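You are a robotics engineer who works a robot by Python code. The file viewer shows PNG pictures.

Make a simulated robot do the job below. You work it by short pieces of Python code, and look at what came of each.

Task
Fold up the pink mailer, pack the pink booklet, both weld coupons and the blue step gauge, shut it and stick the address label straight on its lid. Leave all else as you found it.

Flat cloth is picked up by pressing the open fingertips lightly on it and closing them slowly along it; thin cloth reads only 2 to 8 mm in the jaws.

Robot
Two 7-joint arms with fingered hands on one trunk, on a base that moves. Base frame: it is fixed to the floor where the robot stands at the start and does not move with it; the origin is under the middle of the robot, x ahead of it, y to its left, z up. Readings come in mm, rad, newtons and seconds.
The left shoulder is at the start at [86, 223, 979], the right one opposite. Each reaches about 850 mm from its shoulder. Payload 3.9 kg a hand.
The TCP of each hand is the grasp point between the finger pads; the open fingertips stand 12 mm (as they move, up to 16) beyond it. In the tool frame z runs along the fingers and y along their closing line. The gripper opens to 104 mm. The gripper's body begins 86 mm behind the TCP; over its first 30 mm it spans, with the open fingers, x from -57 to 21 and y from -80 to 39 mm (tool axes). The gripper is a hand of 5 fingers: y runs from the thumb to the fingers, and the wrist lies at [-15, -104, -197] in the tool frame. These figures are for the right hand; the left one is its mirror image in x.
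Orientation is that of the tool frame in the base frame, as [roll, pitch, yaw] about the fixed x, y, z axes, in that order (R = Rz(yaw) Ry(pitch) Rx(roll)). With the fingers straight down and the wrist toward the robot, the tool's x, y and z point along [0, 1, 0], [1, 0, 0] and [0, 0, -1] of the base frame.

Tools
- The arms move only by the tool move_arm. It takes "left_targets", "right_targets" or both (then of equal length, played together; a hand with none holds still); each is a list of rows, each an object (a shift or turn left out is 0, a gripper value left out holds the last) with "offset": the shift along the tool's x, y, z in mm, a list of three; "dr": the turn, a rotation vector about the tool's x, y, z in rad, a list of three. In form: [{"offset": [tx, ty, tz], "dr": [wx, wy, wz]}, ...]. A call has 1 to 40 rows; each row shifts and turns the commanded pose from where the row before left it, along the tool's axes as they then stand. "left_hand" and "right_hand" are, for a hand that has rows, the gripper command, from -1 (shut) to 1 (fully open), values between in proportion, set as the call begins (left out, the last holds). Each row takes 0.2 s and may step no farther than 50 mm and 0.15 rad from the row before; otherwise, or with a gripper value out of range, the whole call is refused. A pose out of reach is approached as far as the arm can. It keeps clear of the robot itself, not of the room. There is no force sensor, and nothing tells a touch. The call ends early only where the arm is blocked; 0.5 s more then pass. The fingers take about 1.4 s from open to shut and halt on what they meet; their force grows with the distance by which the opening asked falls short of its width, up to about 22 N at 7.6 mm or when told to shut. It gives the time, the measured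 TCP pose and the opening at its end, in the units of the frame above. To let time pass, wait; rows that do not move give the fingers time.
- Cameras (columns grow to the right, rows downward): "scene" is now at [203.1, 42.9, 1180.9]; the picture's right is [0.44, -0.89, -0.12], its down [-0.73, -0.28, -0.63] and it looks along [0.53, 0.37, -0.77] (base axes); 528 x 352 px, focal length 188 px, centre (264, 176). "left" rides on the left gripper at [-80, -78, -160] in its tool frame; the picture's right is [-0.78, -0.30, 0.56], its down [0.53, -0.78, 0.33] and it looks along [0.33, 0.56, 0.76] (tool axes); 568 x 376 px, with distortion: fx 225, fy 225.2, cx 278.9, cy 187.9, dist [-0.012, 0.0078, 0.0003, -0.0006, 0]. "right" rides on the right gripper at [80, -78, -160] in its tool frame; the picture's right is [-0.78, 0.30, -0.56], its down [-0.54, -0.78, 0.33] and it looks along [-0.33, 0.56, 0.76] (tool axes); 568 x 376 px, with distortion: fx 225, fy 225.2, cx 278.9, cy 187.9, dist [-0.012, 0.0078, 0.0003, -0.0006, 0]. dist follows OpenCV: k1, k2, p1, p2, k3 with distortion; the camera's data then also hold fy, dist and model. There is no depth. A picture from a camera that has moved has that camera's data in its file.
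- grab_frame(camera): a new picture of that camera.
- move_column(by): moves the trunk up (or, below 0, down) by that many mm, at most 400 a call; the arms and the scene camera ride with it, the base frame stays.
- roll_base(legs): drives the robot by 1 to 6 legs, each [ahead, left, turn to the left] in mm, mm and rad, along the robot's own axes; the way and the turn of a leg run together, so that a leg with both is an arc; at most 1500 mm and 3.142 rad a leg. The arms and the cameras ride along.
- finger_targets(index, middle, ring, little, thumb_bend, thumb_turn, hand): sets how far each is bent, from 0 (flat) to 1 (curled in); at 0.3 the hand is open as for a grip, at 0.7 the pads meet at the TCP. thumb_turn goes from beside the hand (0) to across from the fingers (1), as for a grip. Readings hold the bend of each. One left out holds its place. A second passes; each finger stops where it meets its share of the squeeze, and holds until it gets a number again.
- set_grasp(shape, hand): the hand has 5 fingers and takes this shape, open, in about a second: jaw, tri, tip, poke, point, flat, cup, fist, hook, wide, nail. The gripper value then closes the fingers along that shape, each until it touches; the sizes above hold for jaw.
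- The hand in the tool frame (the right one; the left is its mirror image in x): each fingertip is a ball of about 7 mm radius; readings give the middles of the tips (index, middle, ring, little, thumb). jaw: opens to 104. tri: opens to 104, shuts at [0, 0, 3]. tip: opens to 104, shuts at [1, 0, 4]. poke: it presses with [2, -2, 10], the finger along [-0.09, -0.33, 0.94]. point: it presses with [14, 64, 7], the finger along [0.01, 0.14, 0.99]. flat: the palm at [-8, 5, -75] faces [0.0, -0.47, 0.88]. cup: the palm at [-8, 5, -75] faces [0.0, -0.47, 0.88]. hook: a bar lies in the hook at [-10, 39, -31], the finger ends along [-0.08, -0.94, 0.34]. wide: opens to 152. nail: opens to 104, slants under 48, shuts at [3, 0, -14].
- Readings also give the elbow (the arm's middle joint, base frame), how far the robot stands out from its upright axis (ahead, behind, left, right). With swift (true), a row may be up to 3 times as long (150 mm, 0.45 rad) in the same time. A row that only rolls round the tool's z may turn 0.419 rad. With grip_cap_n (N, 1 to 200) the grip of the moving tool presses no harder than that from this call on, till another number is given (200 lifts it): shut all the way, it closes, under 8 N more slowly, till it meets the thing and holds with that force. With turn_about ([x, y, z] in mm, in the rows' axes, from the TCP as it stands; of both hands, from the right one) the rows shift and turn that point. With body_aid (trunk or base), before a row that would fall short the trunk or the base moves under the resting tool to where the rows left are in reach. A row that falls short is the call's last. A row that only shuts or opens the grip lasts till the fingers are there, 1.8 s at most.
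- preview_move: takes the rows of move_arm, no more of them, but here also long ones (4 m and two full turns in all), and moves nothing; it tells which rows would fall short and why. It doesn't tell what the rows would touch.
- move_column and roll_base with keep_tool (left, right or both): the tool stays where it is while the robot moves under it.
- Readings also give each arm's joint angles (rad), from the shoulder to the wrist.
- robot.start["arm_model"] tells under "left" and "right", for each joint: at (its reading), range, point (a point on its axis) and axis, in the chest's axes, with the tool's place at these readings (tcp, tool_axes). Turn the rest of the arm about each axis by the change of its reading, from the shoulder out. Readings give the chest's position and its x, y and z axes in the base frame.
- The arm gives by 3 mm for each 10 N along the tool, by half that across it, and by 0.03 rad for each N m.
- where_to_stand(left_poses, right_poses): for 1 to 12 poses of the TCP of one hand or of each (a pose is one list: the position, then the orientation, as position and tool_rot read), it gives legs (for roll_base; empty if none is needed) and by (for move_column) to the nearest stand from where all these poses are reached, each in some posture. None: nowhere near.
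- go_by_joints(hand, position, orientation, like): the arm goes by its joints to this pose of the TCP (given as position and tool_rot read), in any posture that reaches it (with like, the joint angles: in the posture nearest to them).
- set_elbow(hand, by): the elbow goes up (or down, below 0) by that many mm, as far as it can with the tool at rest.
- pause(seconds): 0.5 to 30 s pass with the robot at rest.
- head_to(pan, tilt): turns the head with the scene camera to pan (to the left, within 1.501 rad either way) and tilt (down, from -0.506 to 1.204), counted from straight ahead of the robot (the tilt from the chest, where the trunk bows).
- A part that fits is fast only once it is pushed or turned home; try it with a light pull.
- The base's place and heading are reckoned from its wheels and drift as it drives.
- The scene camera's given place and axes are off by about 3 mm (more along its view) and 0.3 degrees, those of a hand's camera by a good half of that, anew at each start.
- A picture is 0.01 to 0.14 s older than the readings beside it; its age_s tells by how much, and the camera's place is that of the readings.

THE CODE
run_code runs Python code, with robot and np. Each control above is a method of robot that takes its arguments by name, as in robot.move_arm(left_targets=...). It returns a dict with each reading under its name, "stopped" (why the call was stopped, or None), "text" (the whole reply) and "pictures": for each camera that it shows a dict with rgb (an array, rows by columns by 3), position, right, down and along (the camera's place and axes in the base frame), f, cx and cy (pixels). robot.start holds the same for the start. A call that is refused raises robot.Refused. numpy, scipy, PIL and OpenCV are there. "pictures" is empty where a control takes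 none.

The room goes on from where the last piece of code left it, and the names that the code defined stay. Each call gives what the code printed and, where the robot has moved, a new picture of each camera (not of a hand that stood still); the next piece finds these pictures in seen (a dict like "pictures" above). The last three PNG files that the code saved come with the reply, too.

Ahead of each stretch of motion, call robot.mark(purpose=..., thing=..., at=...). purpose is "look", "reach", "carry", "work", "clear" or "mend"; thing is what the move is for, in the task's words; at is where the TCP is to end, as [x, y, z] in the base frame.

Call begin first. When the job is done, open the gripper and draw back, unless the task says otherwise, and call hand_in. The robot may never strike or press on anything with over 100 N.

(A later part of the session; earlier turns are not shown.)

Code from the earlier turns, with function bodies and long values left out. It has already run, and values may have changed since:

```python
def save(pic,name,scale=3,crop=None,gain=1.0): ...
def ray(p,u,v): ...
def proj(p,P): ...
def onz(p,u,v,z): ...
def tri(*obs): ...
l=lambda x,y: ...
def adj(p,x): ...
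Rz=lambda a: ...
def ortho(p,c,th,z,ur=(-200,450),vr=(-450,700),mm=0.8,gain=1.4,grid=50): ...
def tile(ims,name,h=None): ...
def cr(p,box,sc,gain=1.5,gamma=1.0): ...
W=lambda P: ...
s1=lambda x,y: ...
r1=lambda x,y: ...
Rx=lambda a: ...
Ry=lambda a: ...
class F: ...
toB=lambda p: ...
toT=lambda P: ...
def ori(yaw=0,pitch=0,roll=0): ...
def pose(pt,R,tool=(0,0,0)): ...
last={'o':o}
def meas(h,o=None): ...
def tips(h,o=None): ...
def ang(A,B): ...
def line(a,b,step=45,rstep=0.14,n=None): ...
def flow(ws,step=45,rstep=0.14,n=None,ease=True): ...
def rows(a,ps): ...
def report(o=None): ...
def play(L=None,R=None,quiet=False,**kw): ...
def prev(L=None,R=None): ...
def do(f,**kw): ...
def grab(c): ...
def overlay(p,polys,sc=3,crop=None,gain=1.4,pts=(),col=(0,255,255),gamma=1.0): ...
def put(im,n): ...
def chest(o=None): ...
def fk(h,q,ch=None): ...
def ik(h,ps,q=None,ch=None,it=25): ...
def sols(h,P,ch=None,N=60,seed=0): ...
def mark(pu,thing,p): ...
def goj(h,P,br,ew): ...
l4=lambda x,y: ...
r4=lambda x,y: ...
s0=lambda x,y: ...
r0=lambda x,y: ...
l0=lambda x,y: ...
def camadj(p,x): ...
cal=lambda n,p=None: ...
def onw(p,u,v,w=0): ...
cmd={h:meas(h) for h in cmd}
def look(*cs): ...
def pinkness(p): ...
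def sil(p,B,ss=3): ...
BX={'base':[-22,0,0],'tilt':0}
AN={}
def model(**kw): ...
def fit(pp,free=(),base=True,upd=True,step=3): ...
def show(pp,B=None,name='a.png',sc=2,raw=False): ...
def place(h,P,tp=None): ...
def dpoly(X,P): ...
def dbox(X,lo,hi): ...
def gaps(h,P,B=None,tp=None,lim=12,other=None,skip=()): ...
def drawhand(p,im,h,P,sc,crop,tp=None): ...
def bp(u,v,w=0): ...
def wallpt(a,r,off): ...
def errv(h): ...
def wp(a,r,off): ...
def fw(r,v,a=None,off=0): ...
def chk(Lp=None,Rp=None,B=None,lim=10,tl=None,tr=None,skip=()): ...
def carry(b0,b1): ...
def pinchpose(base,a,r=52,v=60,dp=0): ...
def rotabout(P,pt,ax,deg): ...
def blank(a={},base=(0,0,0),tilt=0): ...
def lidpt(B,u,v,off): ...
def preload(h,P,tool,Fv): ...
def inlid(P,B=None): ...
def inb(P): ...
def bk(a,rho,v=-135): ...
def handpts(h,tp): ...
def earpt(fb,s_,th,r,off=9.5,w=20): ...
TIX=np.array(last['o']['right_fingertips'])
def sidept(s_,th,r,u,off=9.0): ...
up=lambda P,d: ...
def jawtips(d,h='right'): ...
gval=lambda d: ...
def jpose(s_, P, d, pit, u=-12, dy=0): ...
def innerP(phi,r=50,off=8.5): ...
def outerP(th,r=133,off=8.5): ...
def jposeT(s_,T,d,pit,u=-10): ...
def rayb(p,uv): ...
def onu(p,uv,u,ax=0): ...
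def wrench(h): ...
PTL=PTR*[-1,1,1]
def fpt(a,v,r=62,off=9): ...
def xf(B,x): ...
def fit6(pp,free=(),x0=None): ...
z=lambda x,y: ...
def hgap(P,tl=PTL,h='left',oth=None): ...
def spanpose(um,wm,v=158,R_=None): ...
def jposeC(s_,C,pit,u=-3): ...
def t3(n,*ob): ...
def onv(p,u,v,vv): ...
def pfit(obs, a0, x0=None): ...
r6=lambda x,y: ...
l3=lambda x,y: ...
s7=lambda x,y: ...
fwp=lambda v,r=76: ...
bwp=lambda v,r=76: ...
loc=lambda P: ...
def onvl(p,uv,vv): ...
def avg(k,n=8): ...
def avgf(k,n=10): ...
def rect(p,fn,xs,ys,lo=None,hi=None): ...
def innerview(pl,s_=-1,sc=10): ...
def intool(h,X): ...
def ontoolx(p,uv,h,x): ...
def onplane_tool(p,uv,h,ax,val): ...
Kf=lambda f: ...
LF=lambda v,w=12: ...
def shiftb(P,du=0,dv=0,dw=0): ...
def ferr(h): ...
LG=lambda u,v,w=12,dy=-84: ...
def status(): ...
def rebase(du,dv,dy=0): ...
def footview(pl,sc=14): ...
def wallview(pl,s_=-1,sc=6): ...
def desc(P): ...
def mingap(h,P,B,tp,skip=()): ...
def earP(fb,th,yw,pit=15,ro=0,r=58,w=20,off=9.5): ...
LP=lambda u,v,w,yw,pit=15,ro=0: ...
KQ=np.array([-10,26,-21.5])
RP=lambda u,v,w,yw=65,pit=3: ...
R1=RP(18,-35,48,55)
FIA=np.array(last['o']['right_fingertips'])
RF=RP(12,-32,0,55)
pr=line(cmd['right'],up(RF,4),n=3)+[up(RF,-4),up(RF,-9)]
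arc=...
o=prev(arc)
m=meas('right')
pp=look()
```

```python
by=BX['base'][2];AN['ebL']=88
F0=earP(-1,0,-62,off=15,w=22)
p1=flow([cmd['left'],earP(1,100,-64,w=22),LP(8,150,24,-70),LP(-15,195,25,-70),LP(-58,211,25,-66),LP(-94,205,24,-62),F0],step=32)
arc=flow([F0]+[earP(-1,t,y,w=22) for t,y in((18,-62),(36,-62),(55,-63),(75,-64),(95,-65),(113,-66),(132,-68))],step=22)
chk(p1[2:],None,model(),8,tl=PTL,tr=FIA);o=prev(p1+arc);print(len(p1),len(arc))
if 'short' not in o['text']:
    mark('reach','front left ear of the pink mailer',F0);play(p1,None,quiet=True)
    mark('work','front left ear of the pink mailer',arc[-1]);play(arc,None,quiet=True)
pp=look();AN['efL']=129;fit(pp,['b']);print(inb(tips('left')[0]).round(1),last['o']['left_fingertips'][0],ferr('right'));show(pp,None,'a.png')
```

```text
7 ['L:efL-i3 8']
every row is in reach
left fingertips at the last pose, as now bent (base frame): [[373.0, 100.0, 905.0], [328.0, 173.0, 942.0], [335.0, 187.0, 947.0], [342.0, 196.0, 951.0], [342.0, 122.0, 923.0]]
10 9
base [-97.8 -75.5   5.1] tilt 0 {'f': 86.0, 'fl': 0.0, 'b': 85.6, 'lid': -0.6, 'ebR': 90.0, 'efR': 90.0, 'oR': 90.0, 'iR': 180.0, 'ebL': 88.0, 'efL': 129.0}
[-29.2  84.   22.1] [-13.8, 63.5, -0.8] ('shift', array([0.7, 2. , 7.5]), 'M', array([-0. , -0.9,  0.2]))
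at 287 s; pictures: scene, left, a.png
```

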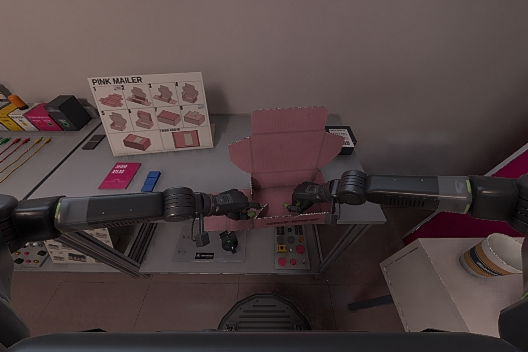

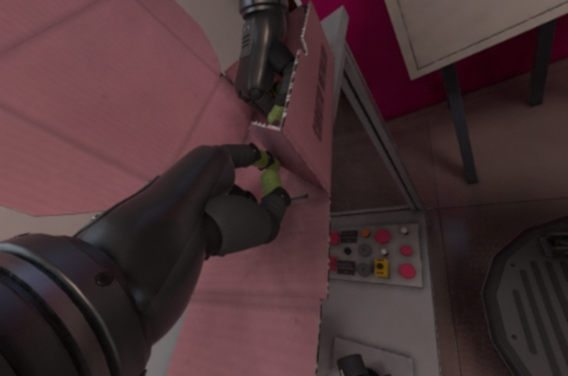

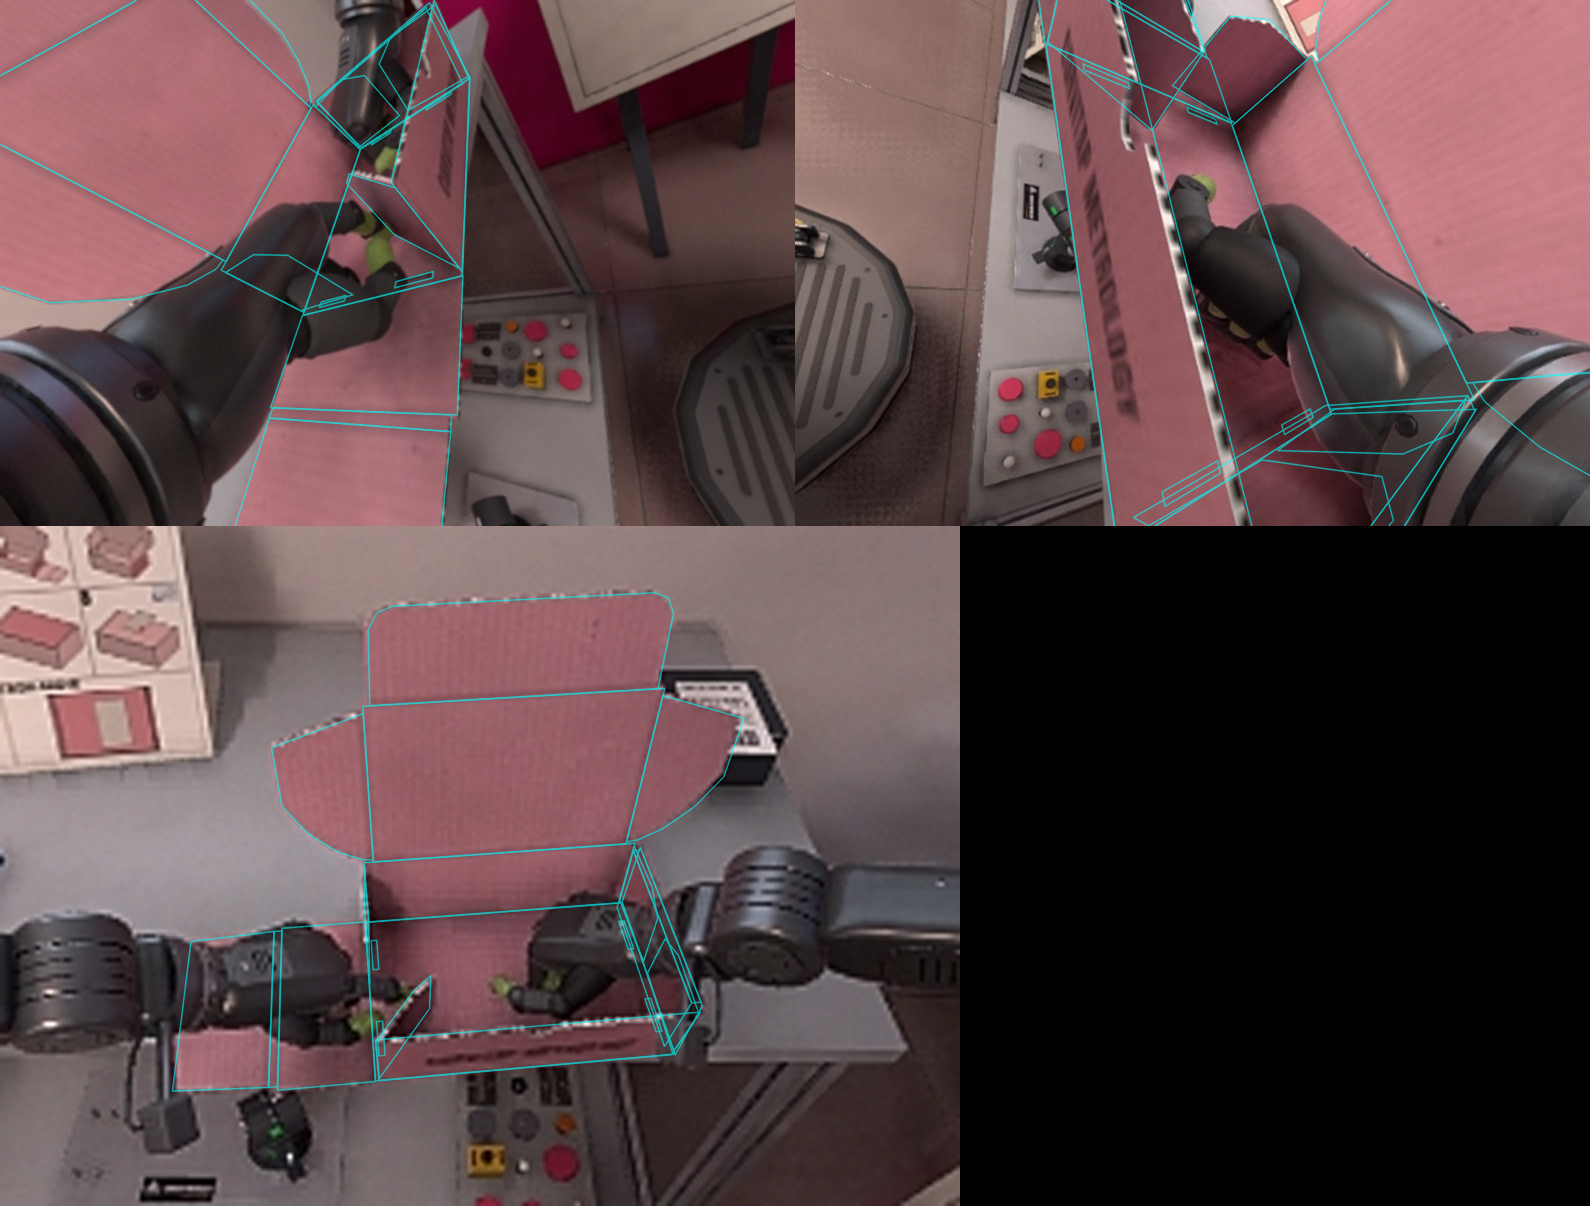

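```python
by=BX['base'][2];AN['efL']=88
IXL=np.array([-11.2,96.3,-25.3]);TIXL=TIX*[-1,1,1]
SU=lambda th,yw,pit,u=-60,r=68,off=9:pose(sidept(1,th,r,u,off),ori(BX['base'][2]+yw,pit),IXL)
Pre=pose(bp(-100,212,-16),ori(by-32,20),IXL)
Mid=pose(bp(-112,216,22),ori(by-40,18),IXL)   # where the index is straightened
p1=flow([cmd['left'],earP(-1,98,-65,w=23),LP(-45,160,26,-60),LP(-100,205,24,-48),Mid],step=36)
p2=flow([Mid,Pre,SU(0,-32,20,off=13)],step=22)
arc=flow([SU(0,-32,20,off=13)]+[SU(t,-32-30*t/88,20-12*t/88) for t in(8,22,36,50,64,77,88)],step=18)
chk(p1[1:],None,model(),8,tl=PTL,tr=FIA);print('--');chk([Mid]+p2,None,model(),8,tl=TIXL,tr=FIA);print('--')
for t in(8,22,36,50,64,77,88): print(t,mingap('left',SU(t,-32-30*t/88,20-12*t/88),model(oL=t),TIXL,[('oL','i3'),('sL','i3'),('iL','i3')]))
o=prev(p1+p2+arc);print(len(p1),len(p2),len(arc))
```

```text
0 ['L:efL-i3 8']
--
5 ['L:oL-i3 3', 'L:sL-i3 3', 'L:iL-i2 4']
6 ['L:oL-i2 -3', 'L:sL-i2 -4', 'L:iL-i2 -2']
--
8 (-7, 'sL-i2')
22 (-4, 'sL-i2')
36 (0, 'sL-i2')
50 (4, 'sL-i2')
64 (9, 'iL-i2')
77 (12, 'sL-i2')
88 (7, 'efL-i3')
every row is in reach
left fingertips at the last pose, as now bent (base frame): [[297.0, 143.0, 920.0], [249.0, 207.0, 966.0], [255.0, 222.0, 972.0], [261.0, 232.0, 976.0], [266.0, 160.0, 942.0]]
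8 6 9
at 287 s; pictures: scene, left
```

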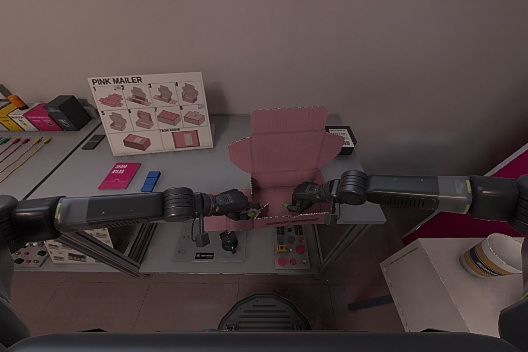

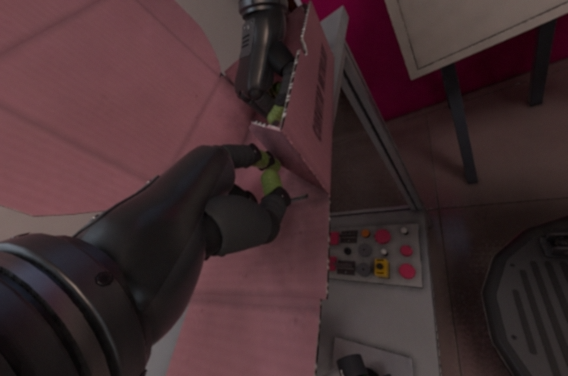

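```python
Pre=pose(bp(-100,208,-17),ori(by-28,27),IXL);Mid=pose(bp(-116,216,26),ori(by-38,20),IXL)
p1=flow([cmd['left'],earP(-1,98,-65,w=23),LP(-45,160,26,-60),LP(-100,205,24,-48),Mid],step=36)
U0=SU(0,-28,27,off=14)
p2=flow([Mid,Pre,U0],step=24)
sch=lambda t:SU(t,-28-34*t/88,27-17*t/88)
arc=flow([U0]+[sch(t) for t in(8,22,36,50,64,77,88)],step=18)
chk([Mid]+p2,None,model(),8,tl=TIXL,tr=FIA)
for t in(8,22,36,50,64,77,88): print(t,mingap('left',sch(t),model(oL=t),TIXL,[('oL','i3'),('sL','i3'),('iL','i3')]))
o=prev(p1+p2+arc)
if 'short' not in o['text']:
    mark('reach','left side of the pink mailer',U0);play(p1,None,quiet=True)
    do('finger_targets',index=0,hand='left');play(p2,None)
    print(last['o']['left_fingertips'],inb(tips('left')[0]).round(1))
pp=look();fit(pp,['b']);show(pp,None,'a.png')
```

```text
5 ['L:oL-i3 5', 'L:sL-i3 6', 'L:iL-i3 7']
6 ['L:oL-i2 -0', 'L:sL-i2 -0', 'L:iL-i2 1']
8 (-4, 'sL-i2')
22 (-2, 'sL-i2')
36 (1, 'sL-i2')
50 (5, 'sL-i2')
64 (9, 'sL-i2')
77 (13, 'iL-i2')
88 (7, 'efL-i3')
every row is in reach
left fingertips at the last pose, as now bent (base frame): [[298.0, 142.0, 919.0], [249.0, 208.0, 962.0], [254.0, 222.0, 968.0], [261.0, 232.0, 972.0], [267.0, 160.0, 940.0]]
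left tcp [-238.4  143.8  -81. ] err [-0.1 -1.9  0.3] rot err 0.008 w 50.6 elbow [-462.2  498.6  165.2] q [0.213, 1.04, -1.424, 2.224, -0.911, -0.89, 1.663]
right tcp [-104.1 -120.9  -26.3] err [-0.1  0.1  5.6] rot err 0.027 w 44.3 elbow [-289.5 -461.   294.5] q [1.363, 0.897, -1.906, 1.92, 1.089, -0.449, 0.187]
t 292.8 stopped None ["left joints allow a turn about the tool's z of: [1.571, -2.269]"]
[[-12.3, 95.7, -24.4], [9.7, -8.0, -57.0], [24.9, -9.9, -62.9], [36.5, -11.0, -66.5], [-17.9, 30.8, -27.1]] [-61.4 184.9 -15.5]
base [-97.6 -74.5   5.3] tilt 0 {'f': 86.0, 'fl': 0.0, 'b': 85.8, 'lid': -0.6, 'ebR': 90.0, 'efR': 90.0, 'oR': 90.0, 'iR': 180.0, 'ebL': 88.0, 'efL': 88.0}
at 293 s; pictures: scene, left, a.png
```

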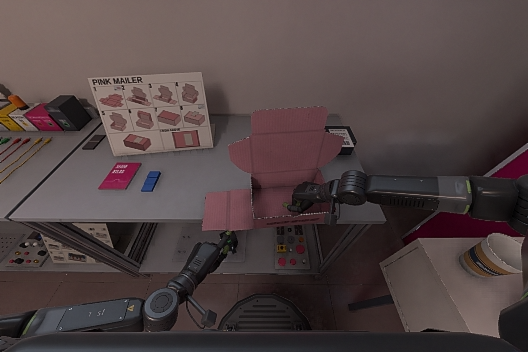

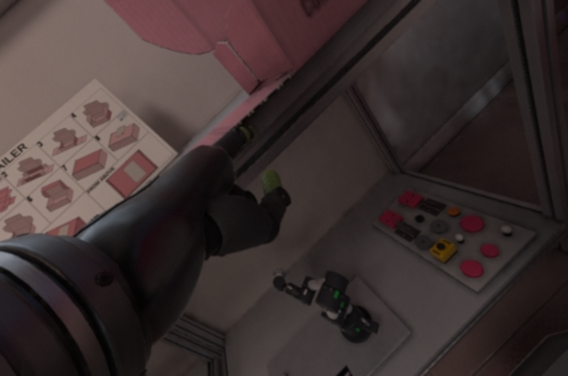

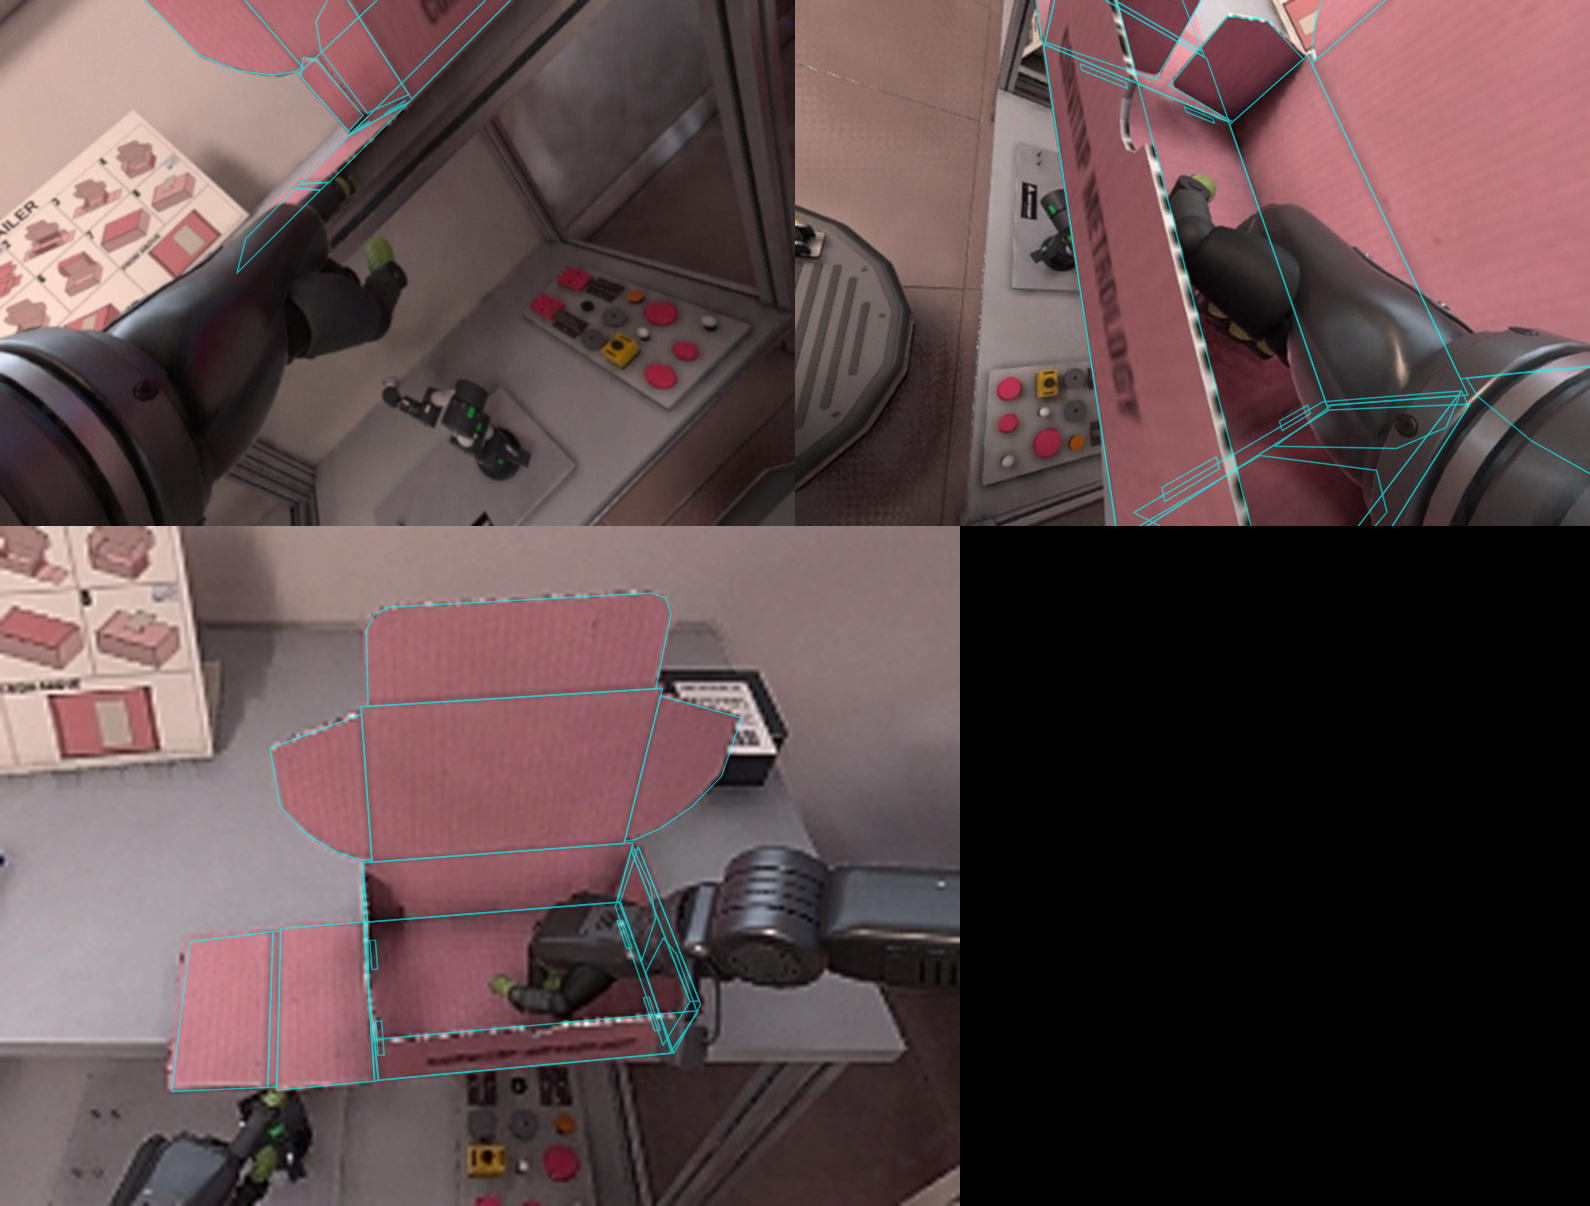

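```python
mark('work','left side of the pink mailer',arc[-1])
play(arc,[up(RF,-11)])
pp=look();AN['oL']=86;fit(pp,['oL']);print(inb(tips('left')[0]).round(1),ferr('right'));show(pp,None,'a.png')
```

```text
left tcp [-211.   130.2   24.6] err [-1.8 -1.8 -0.4] rot err 0.010 w 52.7 elbow [-376.8  523.9  286.9] q [1.143, 1.194, -1.721, 2.374, 0.651, -0.541, 0.525]
right tcp [-104.3 -120.7  -26.5] err [-0.3  0.3  7.4] rot err 0.027 w 44.5 elbow [-292.6 -462.5  296.1] q [1.363, 0.897, -1.909, 1.915, 1.096, -0.44, 0.176]
t 295.1 stopped None ["left joints allow a turn about the tool's z of: [0.175, -0.524]", "right joints allow a turn about the tool's z of: [2.793, 0.0]"]
base [-98.8 -75.2   5.7] tilt 0 {'f': 86.0, 'fl': 0.0, 'b': 85.8, 'lid': -0.6, 'ebR': 90.0, 'efR': 90.0, 'oR': 90.0, 'iR': 180.0, 'ebL': 88.0, 'efL': 88.0, 'oL': 91.5}
[-58.7 129.9  69.9] ('shift', array([-0.3,  0.3,  7.4]), 'M', array([-0.1, -0.9,  0.1]))
at 295 s; pictures: scene, left, a.png
```

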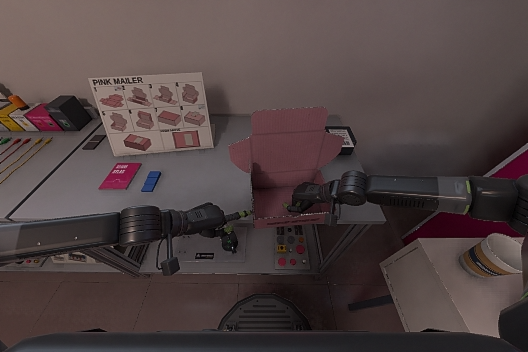

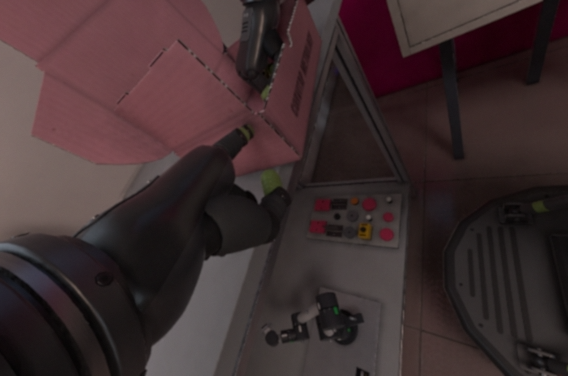

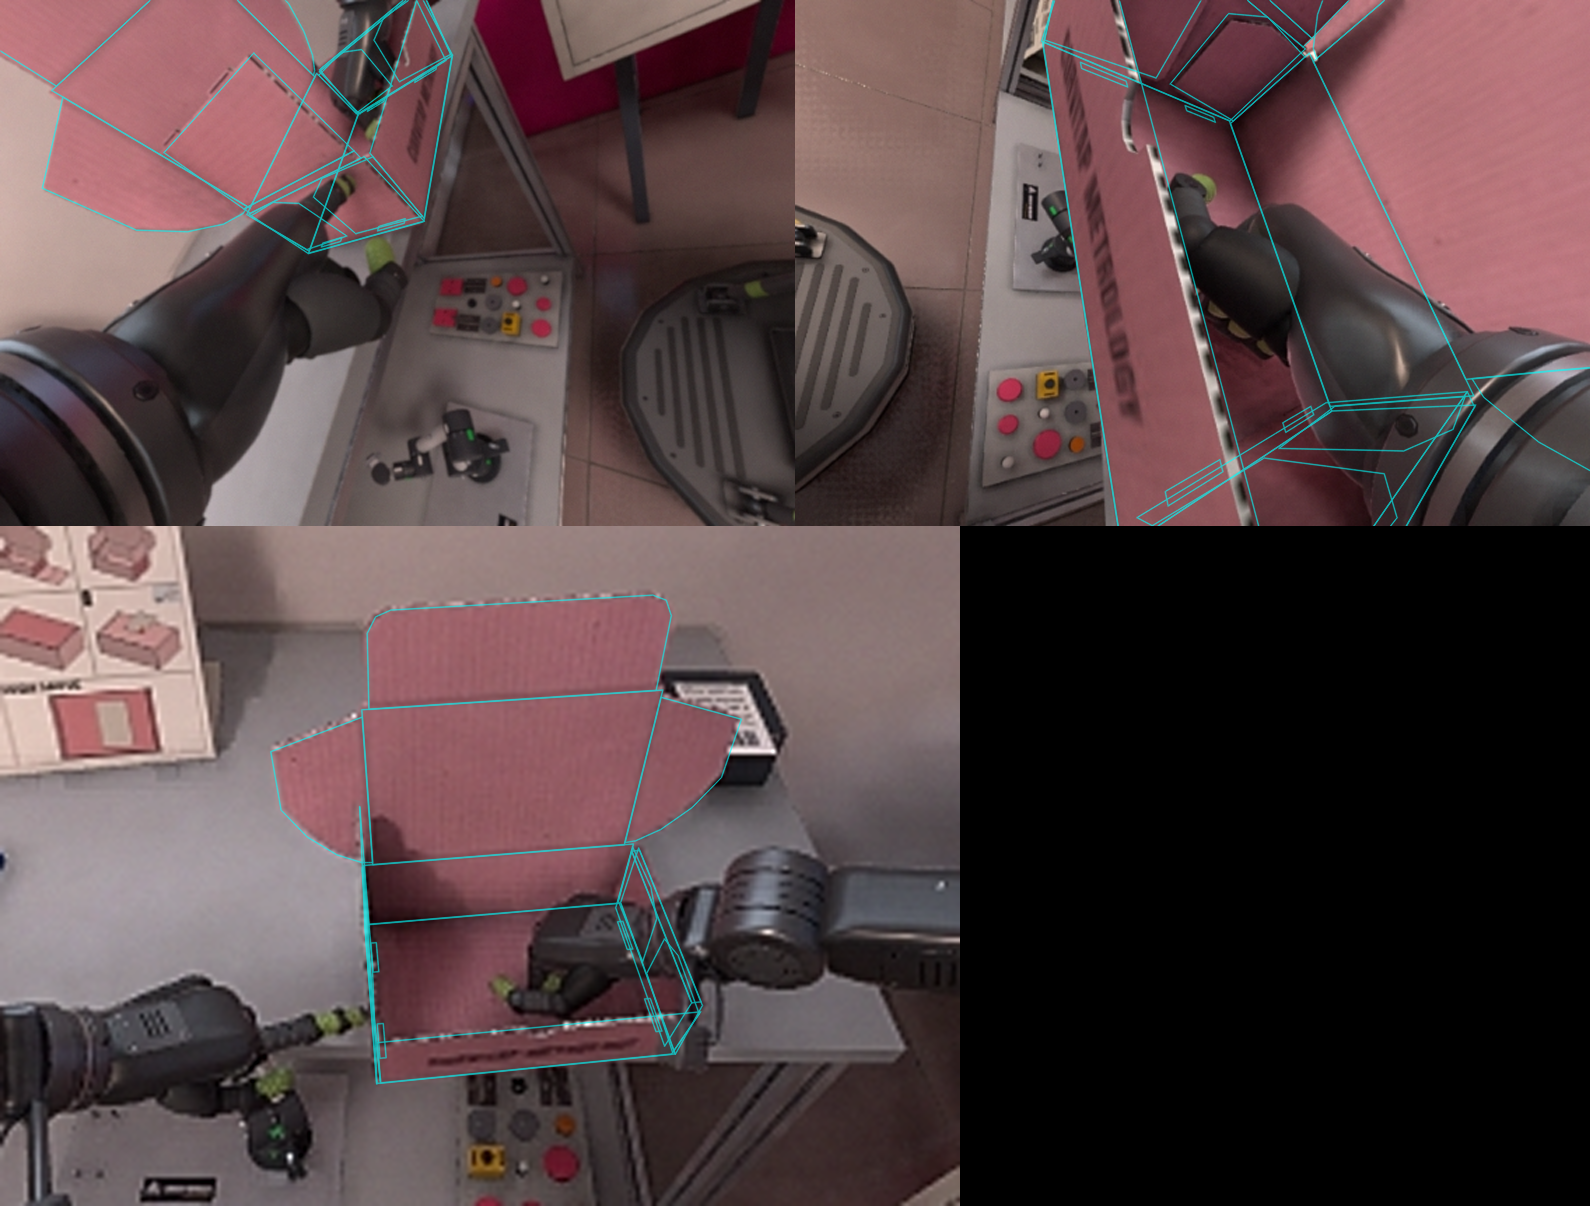

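```python
by=BX['base'][2];AN['oL']=90
T1=pose(sidept(1,86,143,-8,9),ori(by-88,28),IXL)
p1=flow([cmd['left'],pose(sidept(1,86,105,-38,9),ori(by-75,19),IXL),T1],step=35)
chk(p1,None,model(oL=86),8,tl=TIXL,tr=FIA);JLo=jawtips(119,'left');print('jaw',gaps('left',T1,model(oL=76),JLo,10),[inb(T1[0]+T1[1]@t).round(0) for t in JLo])
UJ=2
def JP(phi,d,pit,r=50): return jpose(1,innerP(phi,r),d,pit,UJ)
for phi,d,pit in((0,73,30),(25,73,30),(50,73,29),(70,73,28),(90,73,25),(105,73,21),(120,70,17),(135,60,14),(160,43,12),(178,25,12)):
    P=JP(phi,d,pit);tp=jawtips(d,'left');print(phi,mingap('left',P,model(oL=90,iL=phi),tp,[('iL','i3'),('iL','m3'),('iL','r3'),('oL','t2'),('efL','t2'),('ebL','t2')]),'thumb',inb(P[0]+P[1]@tp[4]).round(0),'tcp',inb(P[0]).round(0),hgap(P,tp)[:3])
o=prev(p1+flow([T1,JP(0,73,30),JP(50,73,29),JP(90,73,25),JP(135,60,14),JP(178,25,12)]))
```

```text
0 ['L:oL-i3 1', 'L:sL-i3 1', 'L:iL-i3 3']
1 ['L:sL-i3 5', 'L:iL-i3 2']
2 ['L:iL-i3 2']
3 ['L:iL-i3 2']
4 ['L:iL-i3 2']
5 ['L:iL-i3 2']
jaw ['iL-i3 7'] [array([ -3., 159.,  99.]), array([ 14., 159.,  98.]), array([ 30., 160., 102.]), array([ 45., 173., 117.]), array([ -1., 264.,  44.])]
0 (0, 'iL-m2') thumb [  2. 193.  98.] tcp [  2. 162. 118.] (144, 'i3', 't2')
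25 (10, 'iL-m2') thumb [  2. 169.  96.] tcp [  2. 139. 117.] (126, 'i3', 't2')
50 (18, 'iL-m2') thumb [  2. 149.  87.] tcp [  2. 118. 107.] (104, 'i3', 'palm')
70 (10, 'sL-t2') thumb [  2. 138.  74.] tcp [  2. 106.  93.] (86, 'i3', 't2')
90 (11, 'sL-t2') thumb [  2. 132.  60.] tcp [  2. 100.  78.] (69, 'i3', 't2')
105 (15, 'sL-t2') thumb [  2. 133.  51.] tcp [ 2. 99. 66.] (58, 'i3', 't2')
120 (15, 'iL-l3') thumb [  2. 134.  43.] tcp [  2. 101.  55.] (53, 'i3', 't2')
135 (12, 'iL-l3') thumb [  2. 131.  36.] tcp [  2. 102.  46.] (53, 'i3', 't2')
160 (5, 'iL-l3') thumb [  2. 131.  25.] tcp [  2. 110.  33.] (62, 'm2', 't2')
178 (1, 'iL-l3') thumb [  2. 128.  22.] tcp [  2. 116.  28.] (72, 'm2', 't2')
every row is in reach
left fingertips at the last pose, as now bent (base frame): [[415.0, 55.0, 957.0], [384.0, 161.0, 965.0], [396.0, 172.0, 970.0], [406.0, 178.0, 974.0], [379.0, 110.0, 943.0]]
at 295 s; pictures: scene
```

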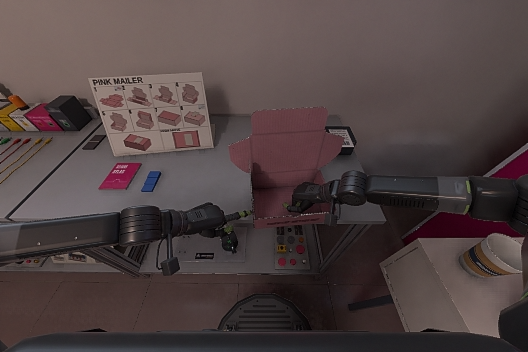

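```python
mark('reach','left inner panel of the pink mailer',T1)
play(p1,None,quiet=True);do('set_grasp',shape='jaw',hand='left')
pp=look();print([inb(t).round(0) for t in tips('left')]);show(pp,model(oL=73),'a.png')
```

```text
[array([ -3., 155., 100.]), array([ 13., 164.,  94.]), array([ 30., 167.,  94.]), array([ 45., 177., 110.]), array([ -2., 256.,  45.])]
at 298 s; pictures: scene, left, a.png
```

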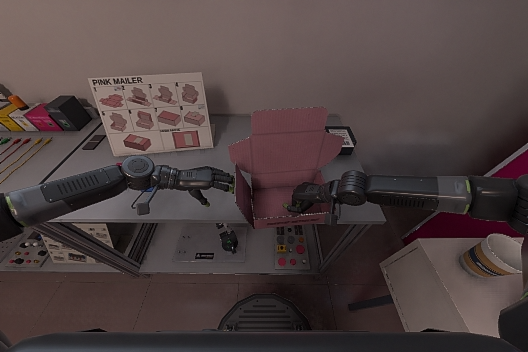

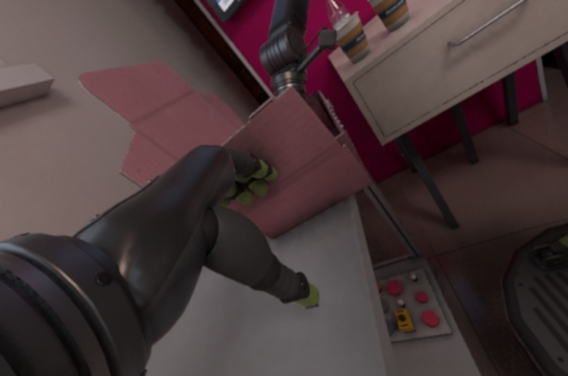

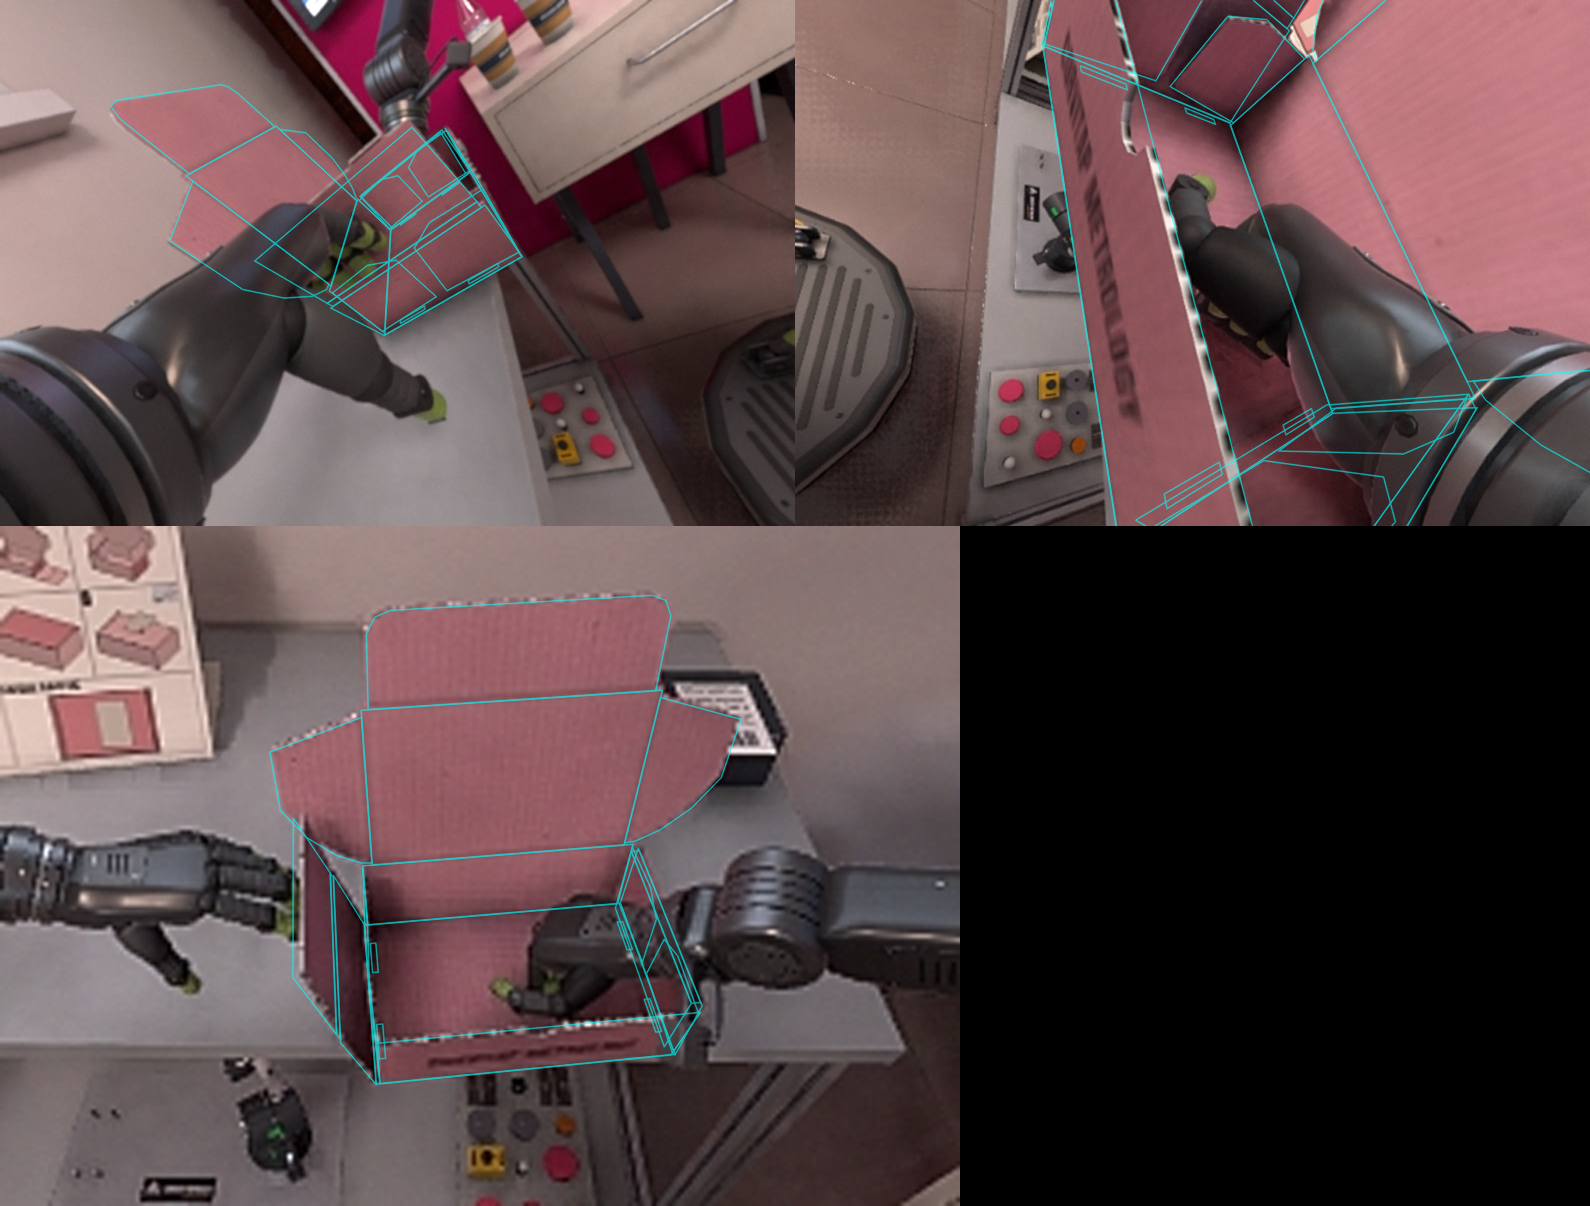

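```python
ws=[cmd['left'],jpose(1,outerP(80,120),76,29,UJ)]+[JP(*a) for a in((0,73,30),(25,73,30),(50,73,29),(70,73,28),(90,73,25),(105,73,22),(120,73,18))]
p1=flow(ws,step=17);print(len(p1))
mark('work','left inner panel of the pink mailer',p1[-1])
play(p1,None,left_hand=gval(73),quiet=True)
pp=look();AN['iL']=120;print([inb(t).round(0) for t in tips('left')],ferr('left'),ferr('right'));fit(pp,['b']);show(pp,None,'a.png')
```

```text
13
[array([-4., 64., 63.]), array([13., 63., 63.]), array([29., 64., 67.]), array([45., 66., 79.]), array([  1., 134.,  41.])] ('shift', array([-0.4, -3.2,  0.5]), 'M', array([-0.1, -0. , -0. ])) ('shift', array([1.4, 1.5, 8.6]), 'M', array([-0.1, -0.9, -0.1]))
base [-99.1 -76.    5.6] tilt 0 {'f': 86.0, 'fl': 0.0, 'b': 84.6, 'lid': -0.6, 'ebR': 90.0, 'efR': 90.0, 'oR': 90.0, 'iR': 180.0, 'ebL': 88.0, 'efL': 88.0, 'oL': 90.0, 'iL': 120.0}
at 301 s; pictures: scene, left, a.png
```

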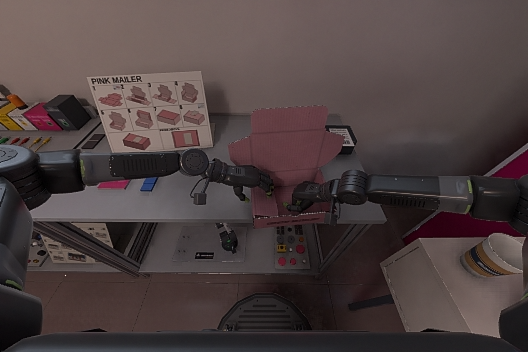

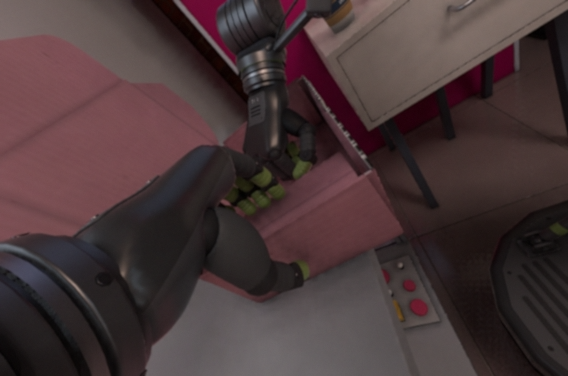

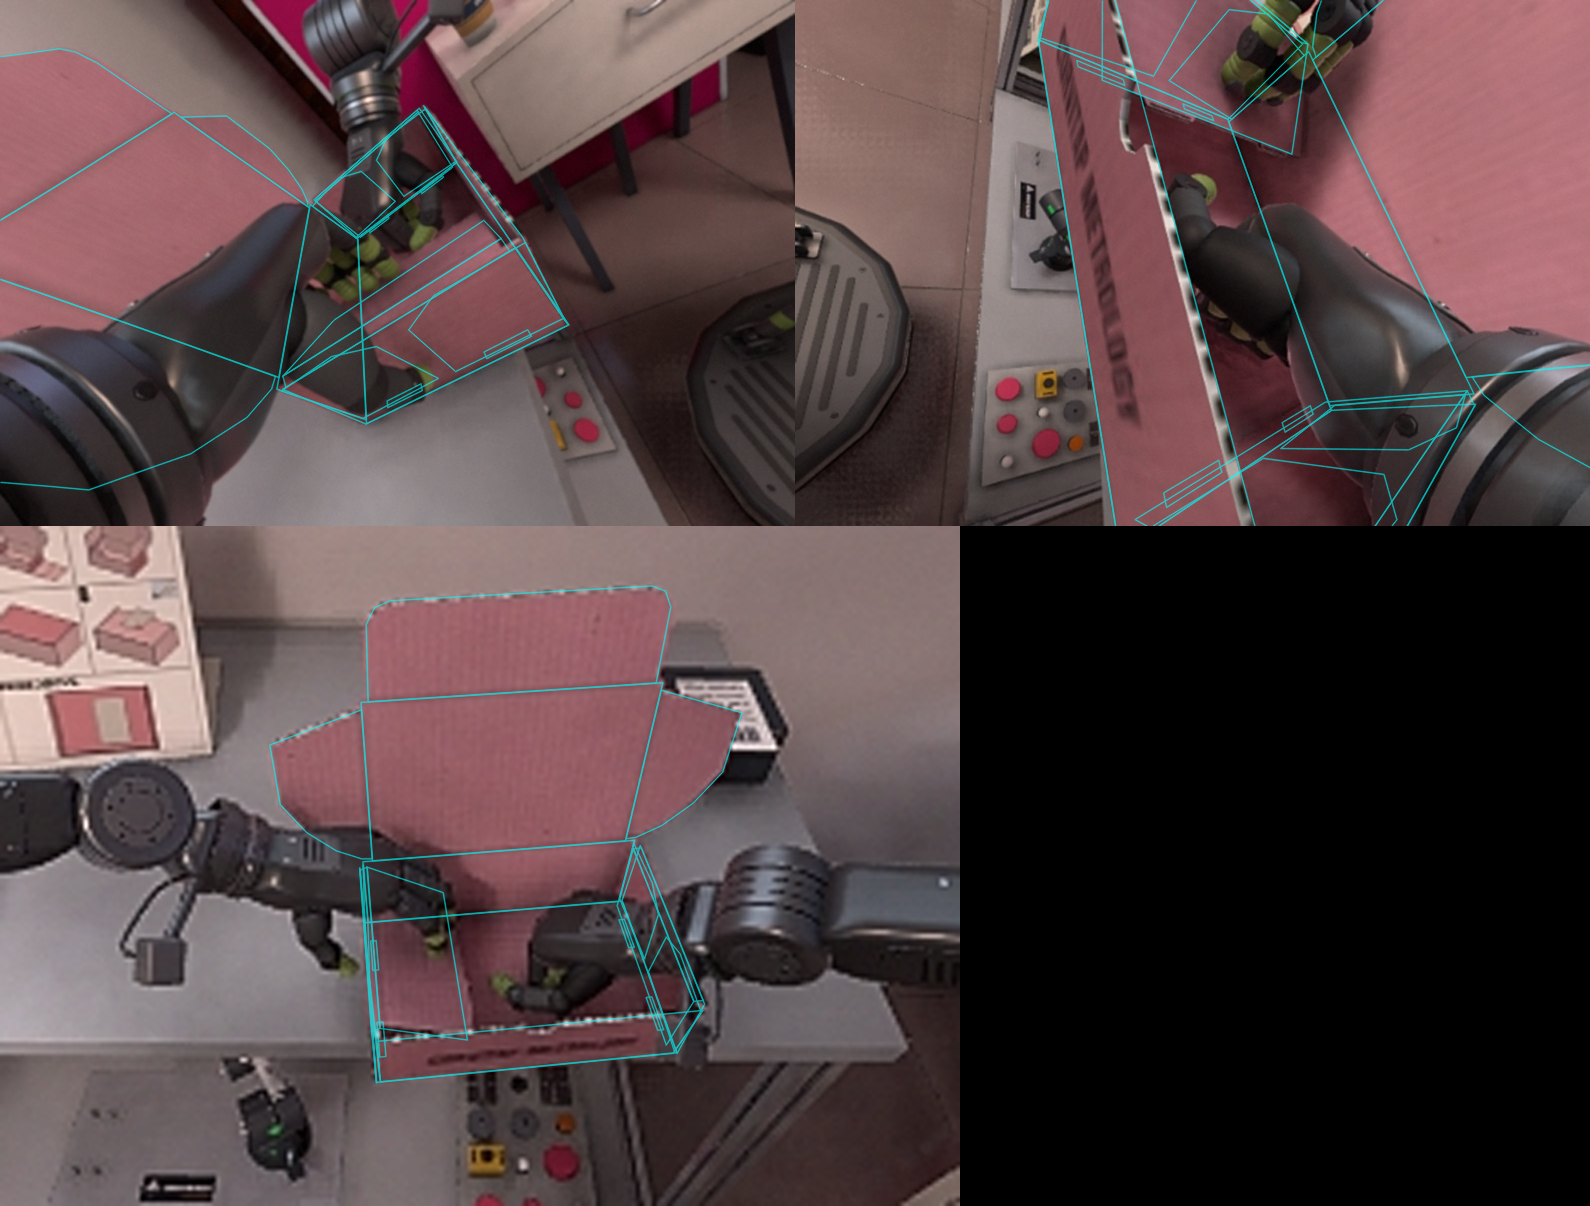

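```python
PIN=jposeC(1,(2.5,31),12,UJ)
p1=[JP(137,59,15),JP(160,43,13,48),PIN,PIN,PIN]
mark('work','left double wall of the pink mailer',PIN)
play(p1,None,left_hand=-1,grip_cap_n=14,quiet=True)
pp=look();AN['iL']=178;print([inb(t).round(0) for t in tips('left')],last['o']['left_width'],ferr('left'),ferr('right'),last['o']['time_s']);fit(pp,['b']);show(pp,None,'a.png')
```

```text
[array([-4., 77., 39.]), array([14., 77., 39.]), array([31., 80., 42.]), array([46., 88., 53.]), array([  3., 137.,  27.])] 47.5 ('shift', array([ 1. , -3.1, -0.1]), 'M', array([-0. , -0.1, -0.1])) ('shift', array([0.2, 2. , 7.9]), 'M', array([ 0.1, -0.8,  0.2])) 302.7
base [-98.9 -75.7   5.8] tilt 0 {'f': 86.0, 'fl': 0.0, 'b': 85.2, 'lid': -0.6, 'ebR': 90.0, 'efR': 90.0, 'oR': 90.0, 'iR': 180.0, 'ebL': 88.0, 'efL': 88.0, 'oL': 90.0, 'iL': 178.0}
at 303 s; pictures: scene, left, a.png
```

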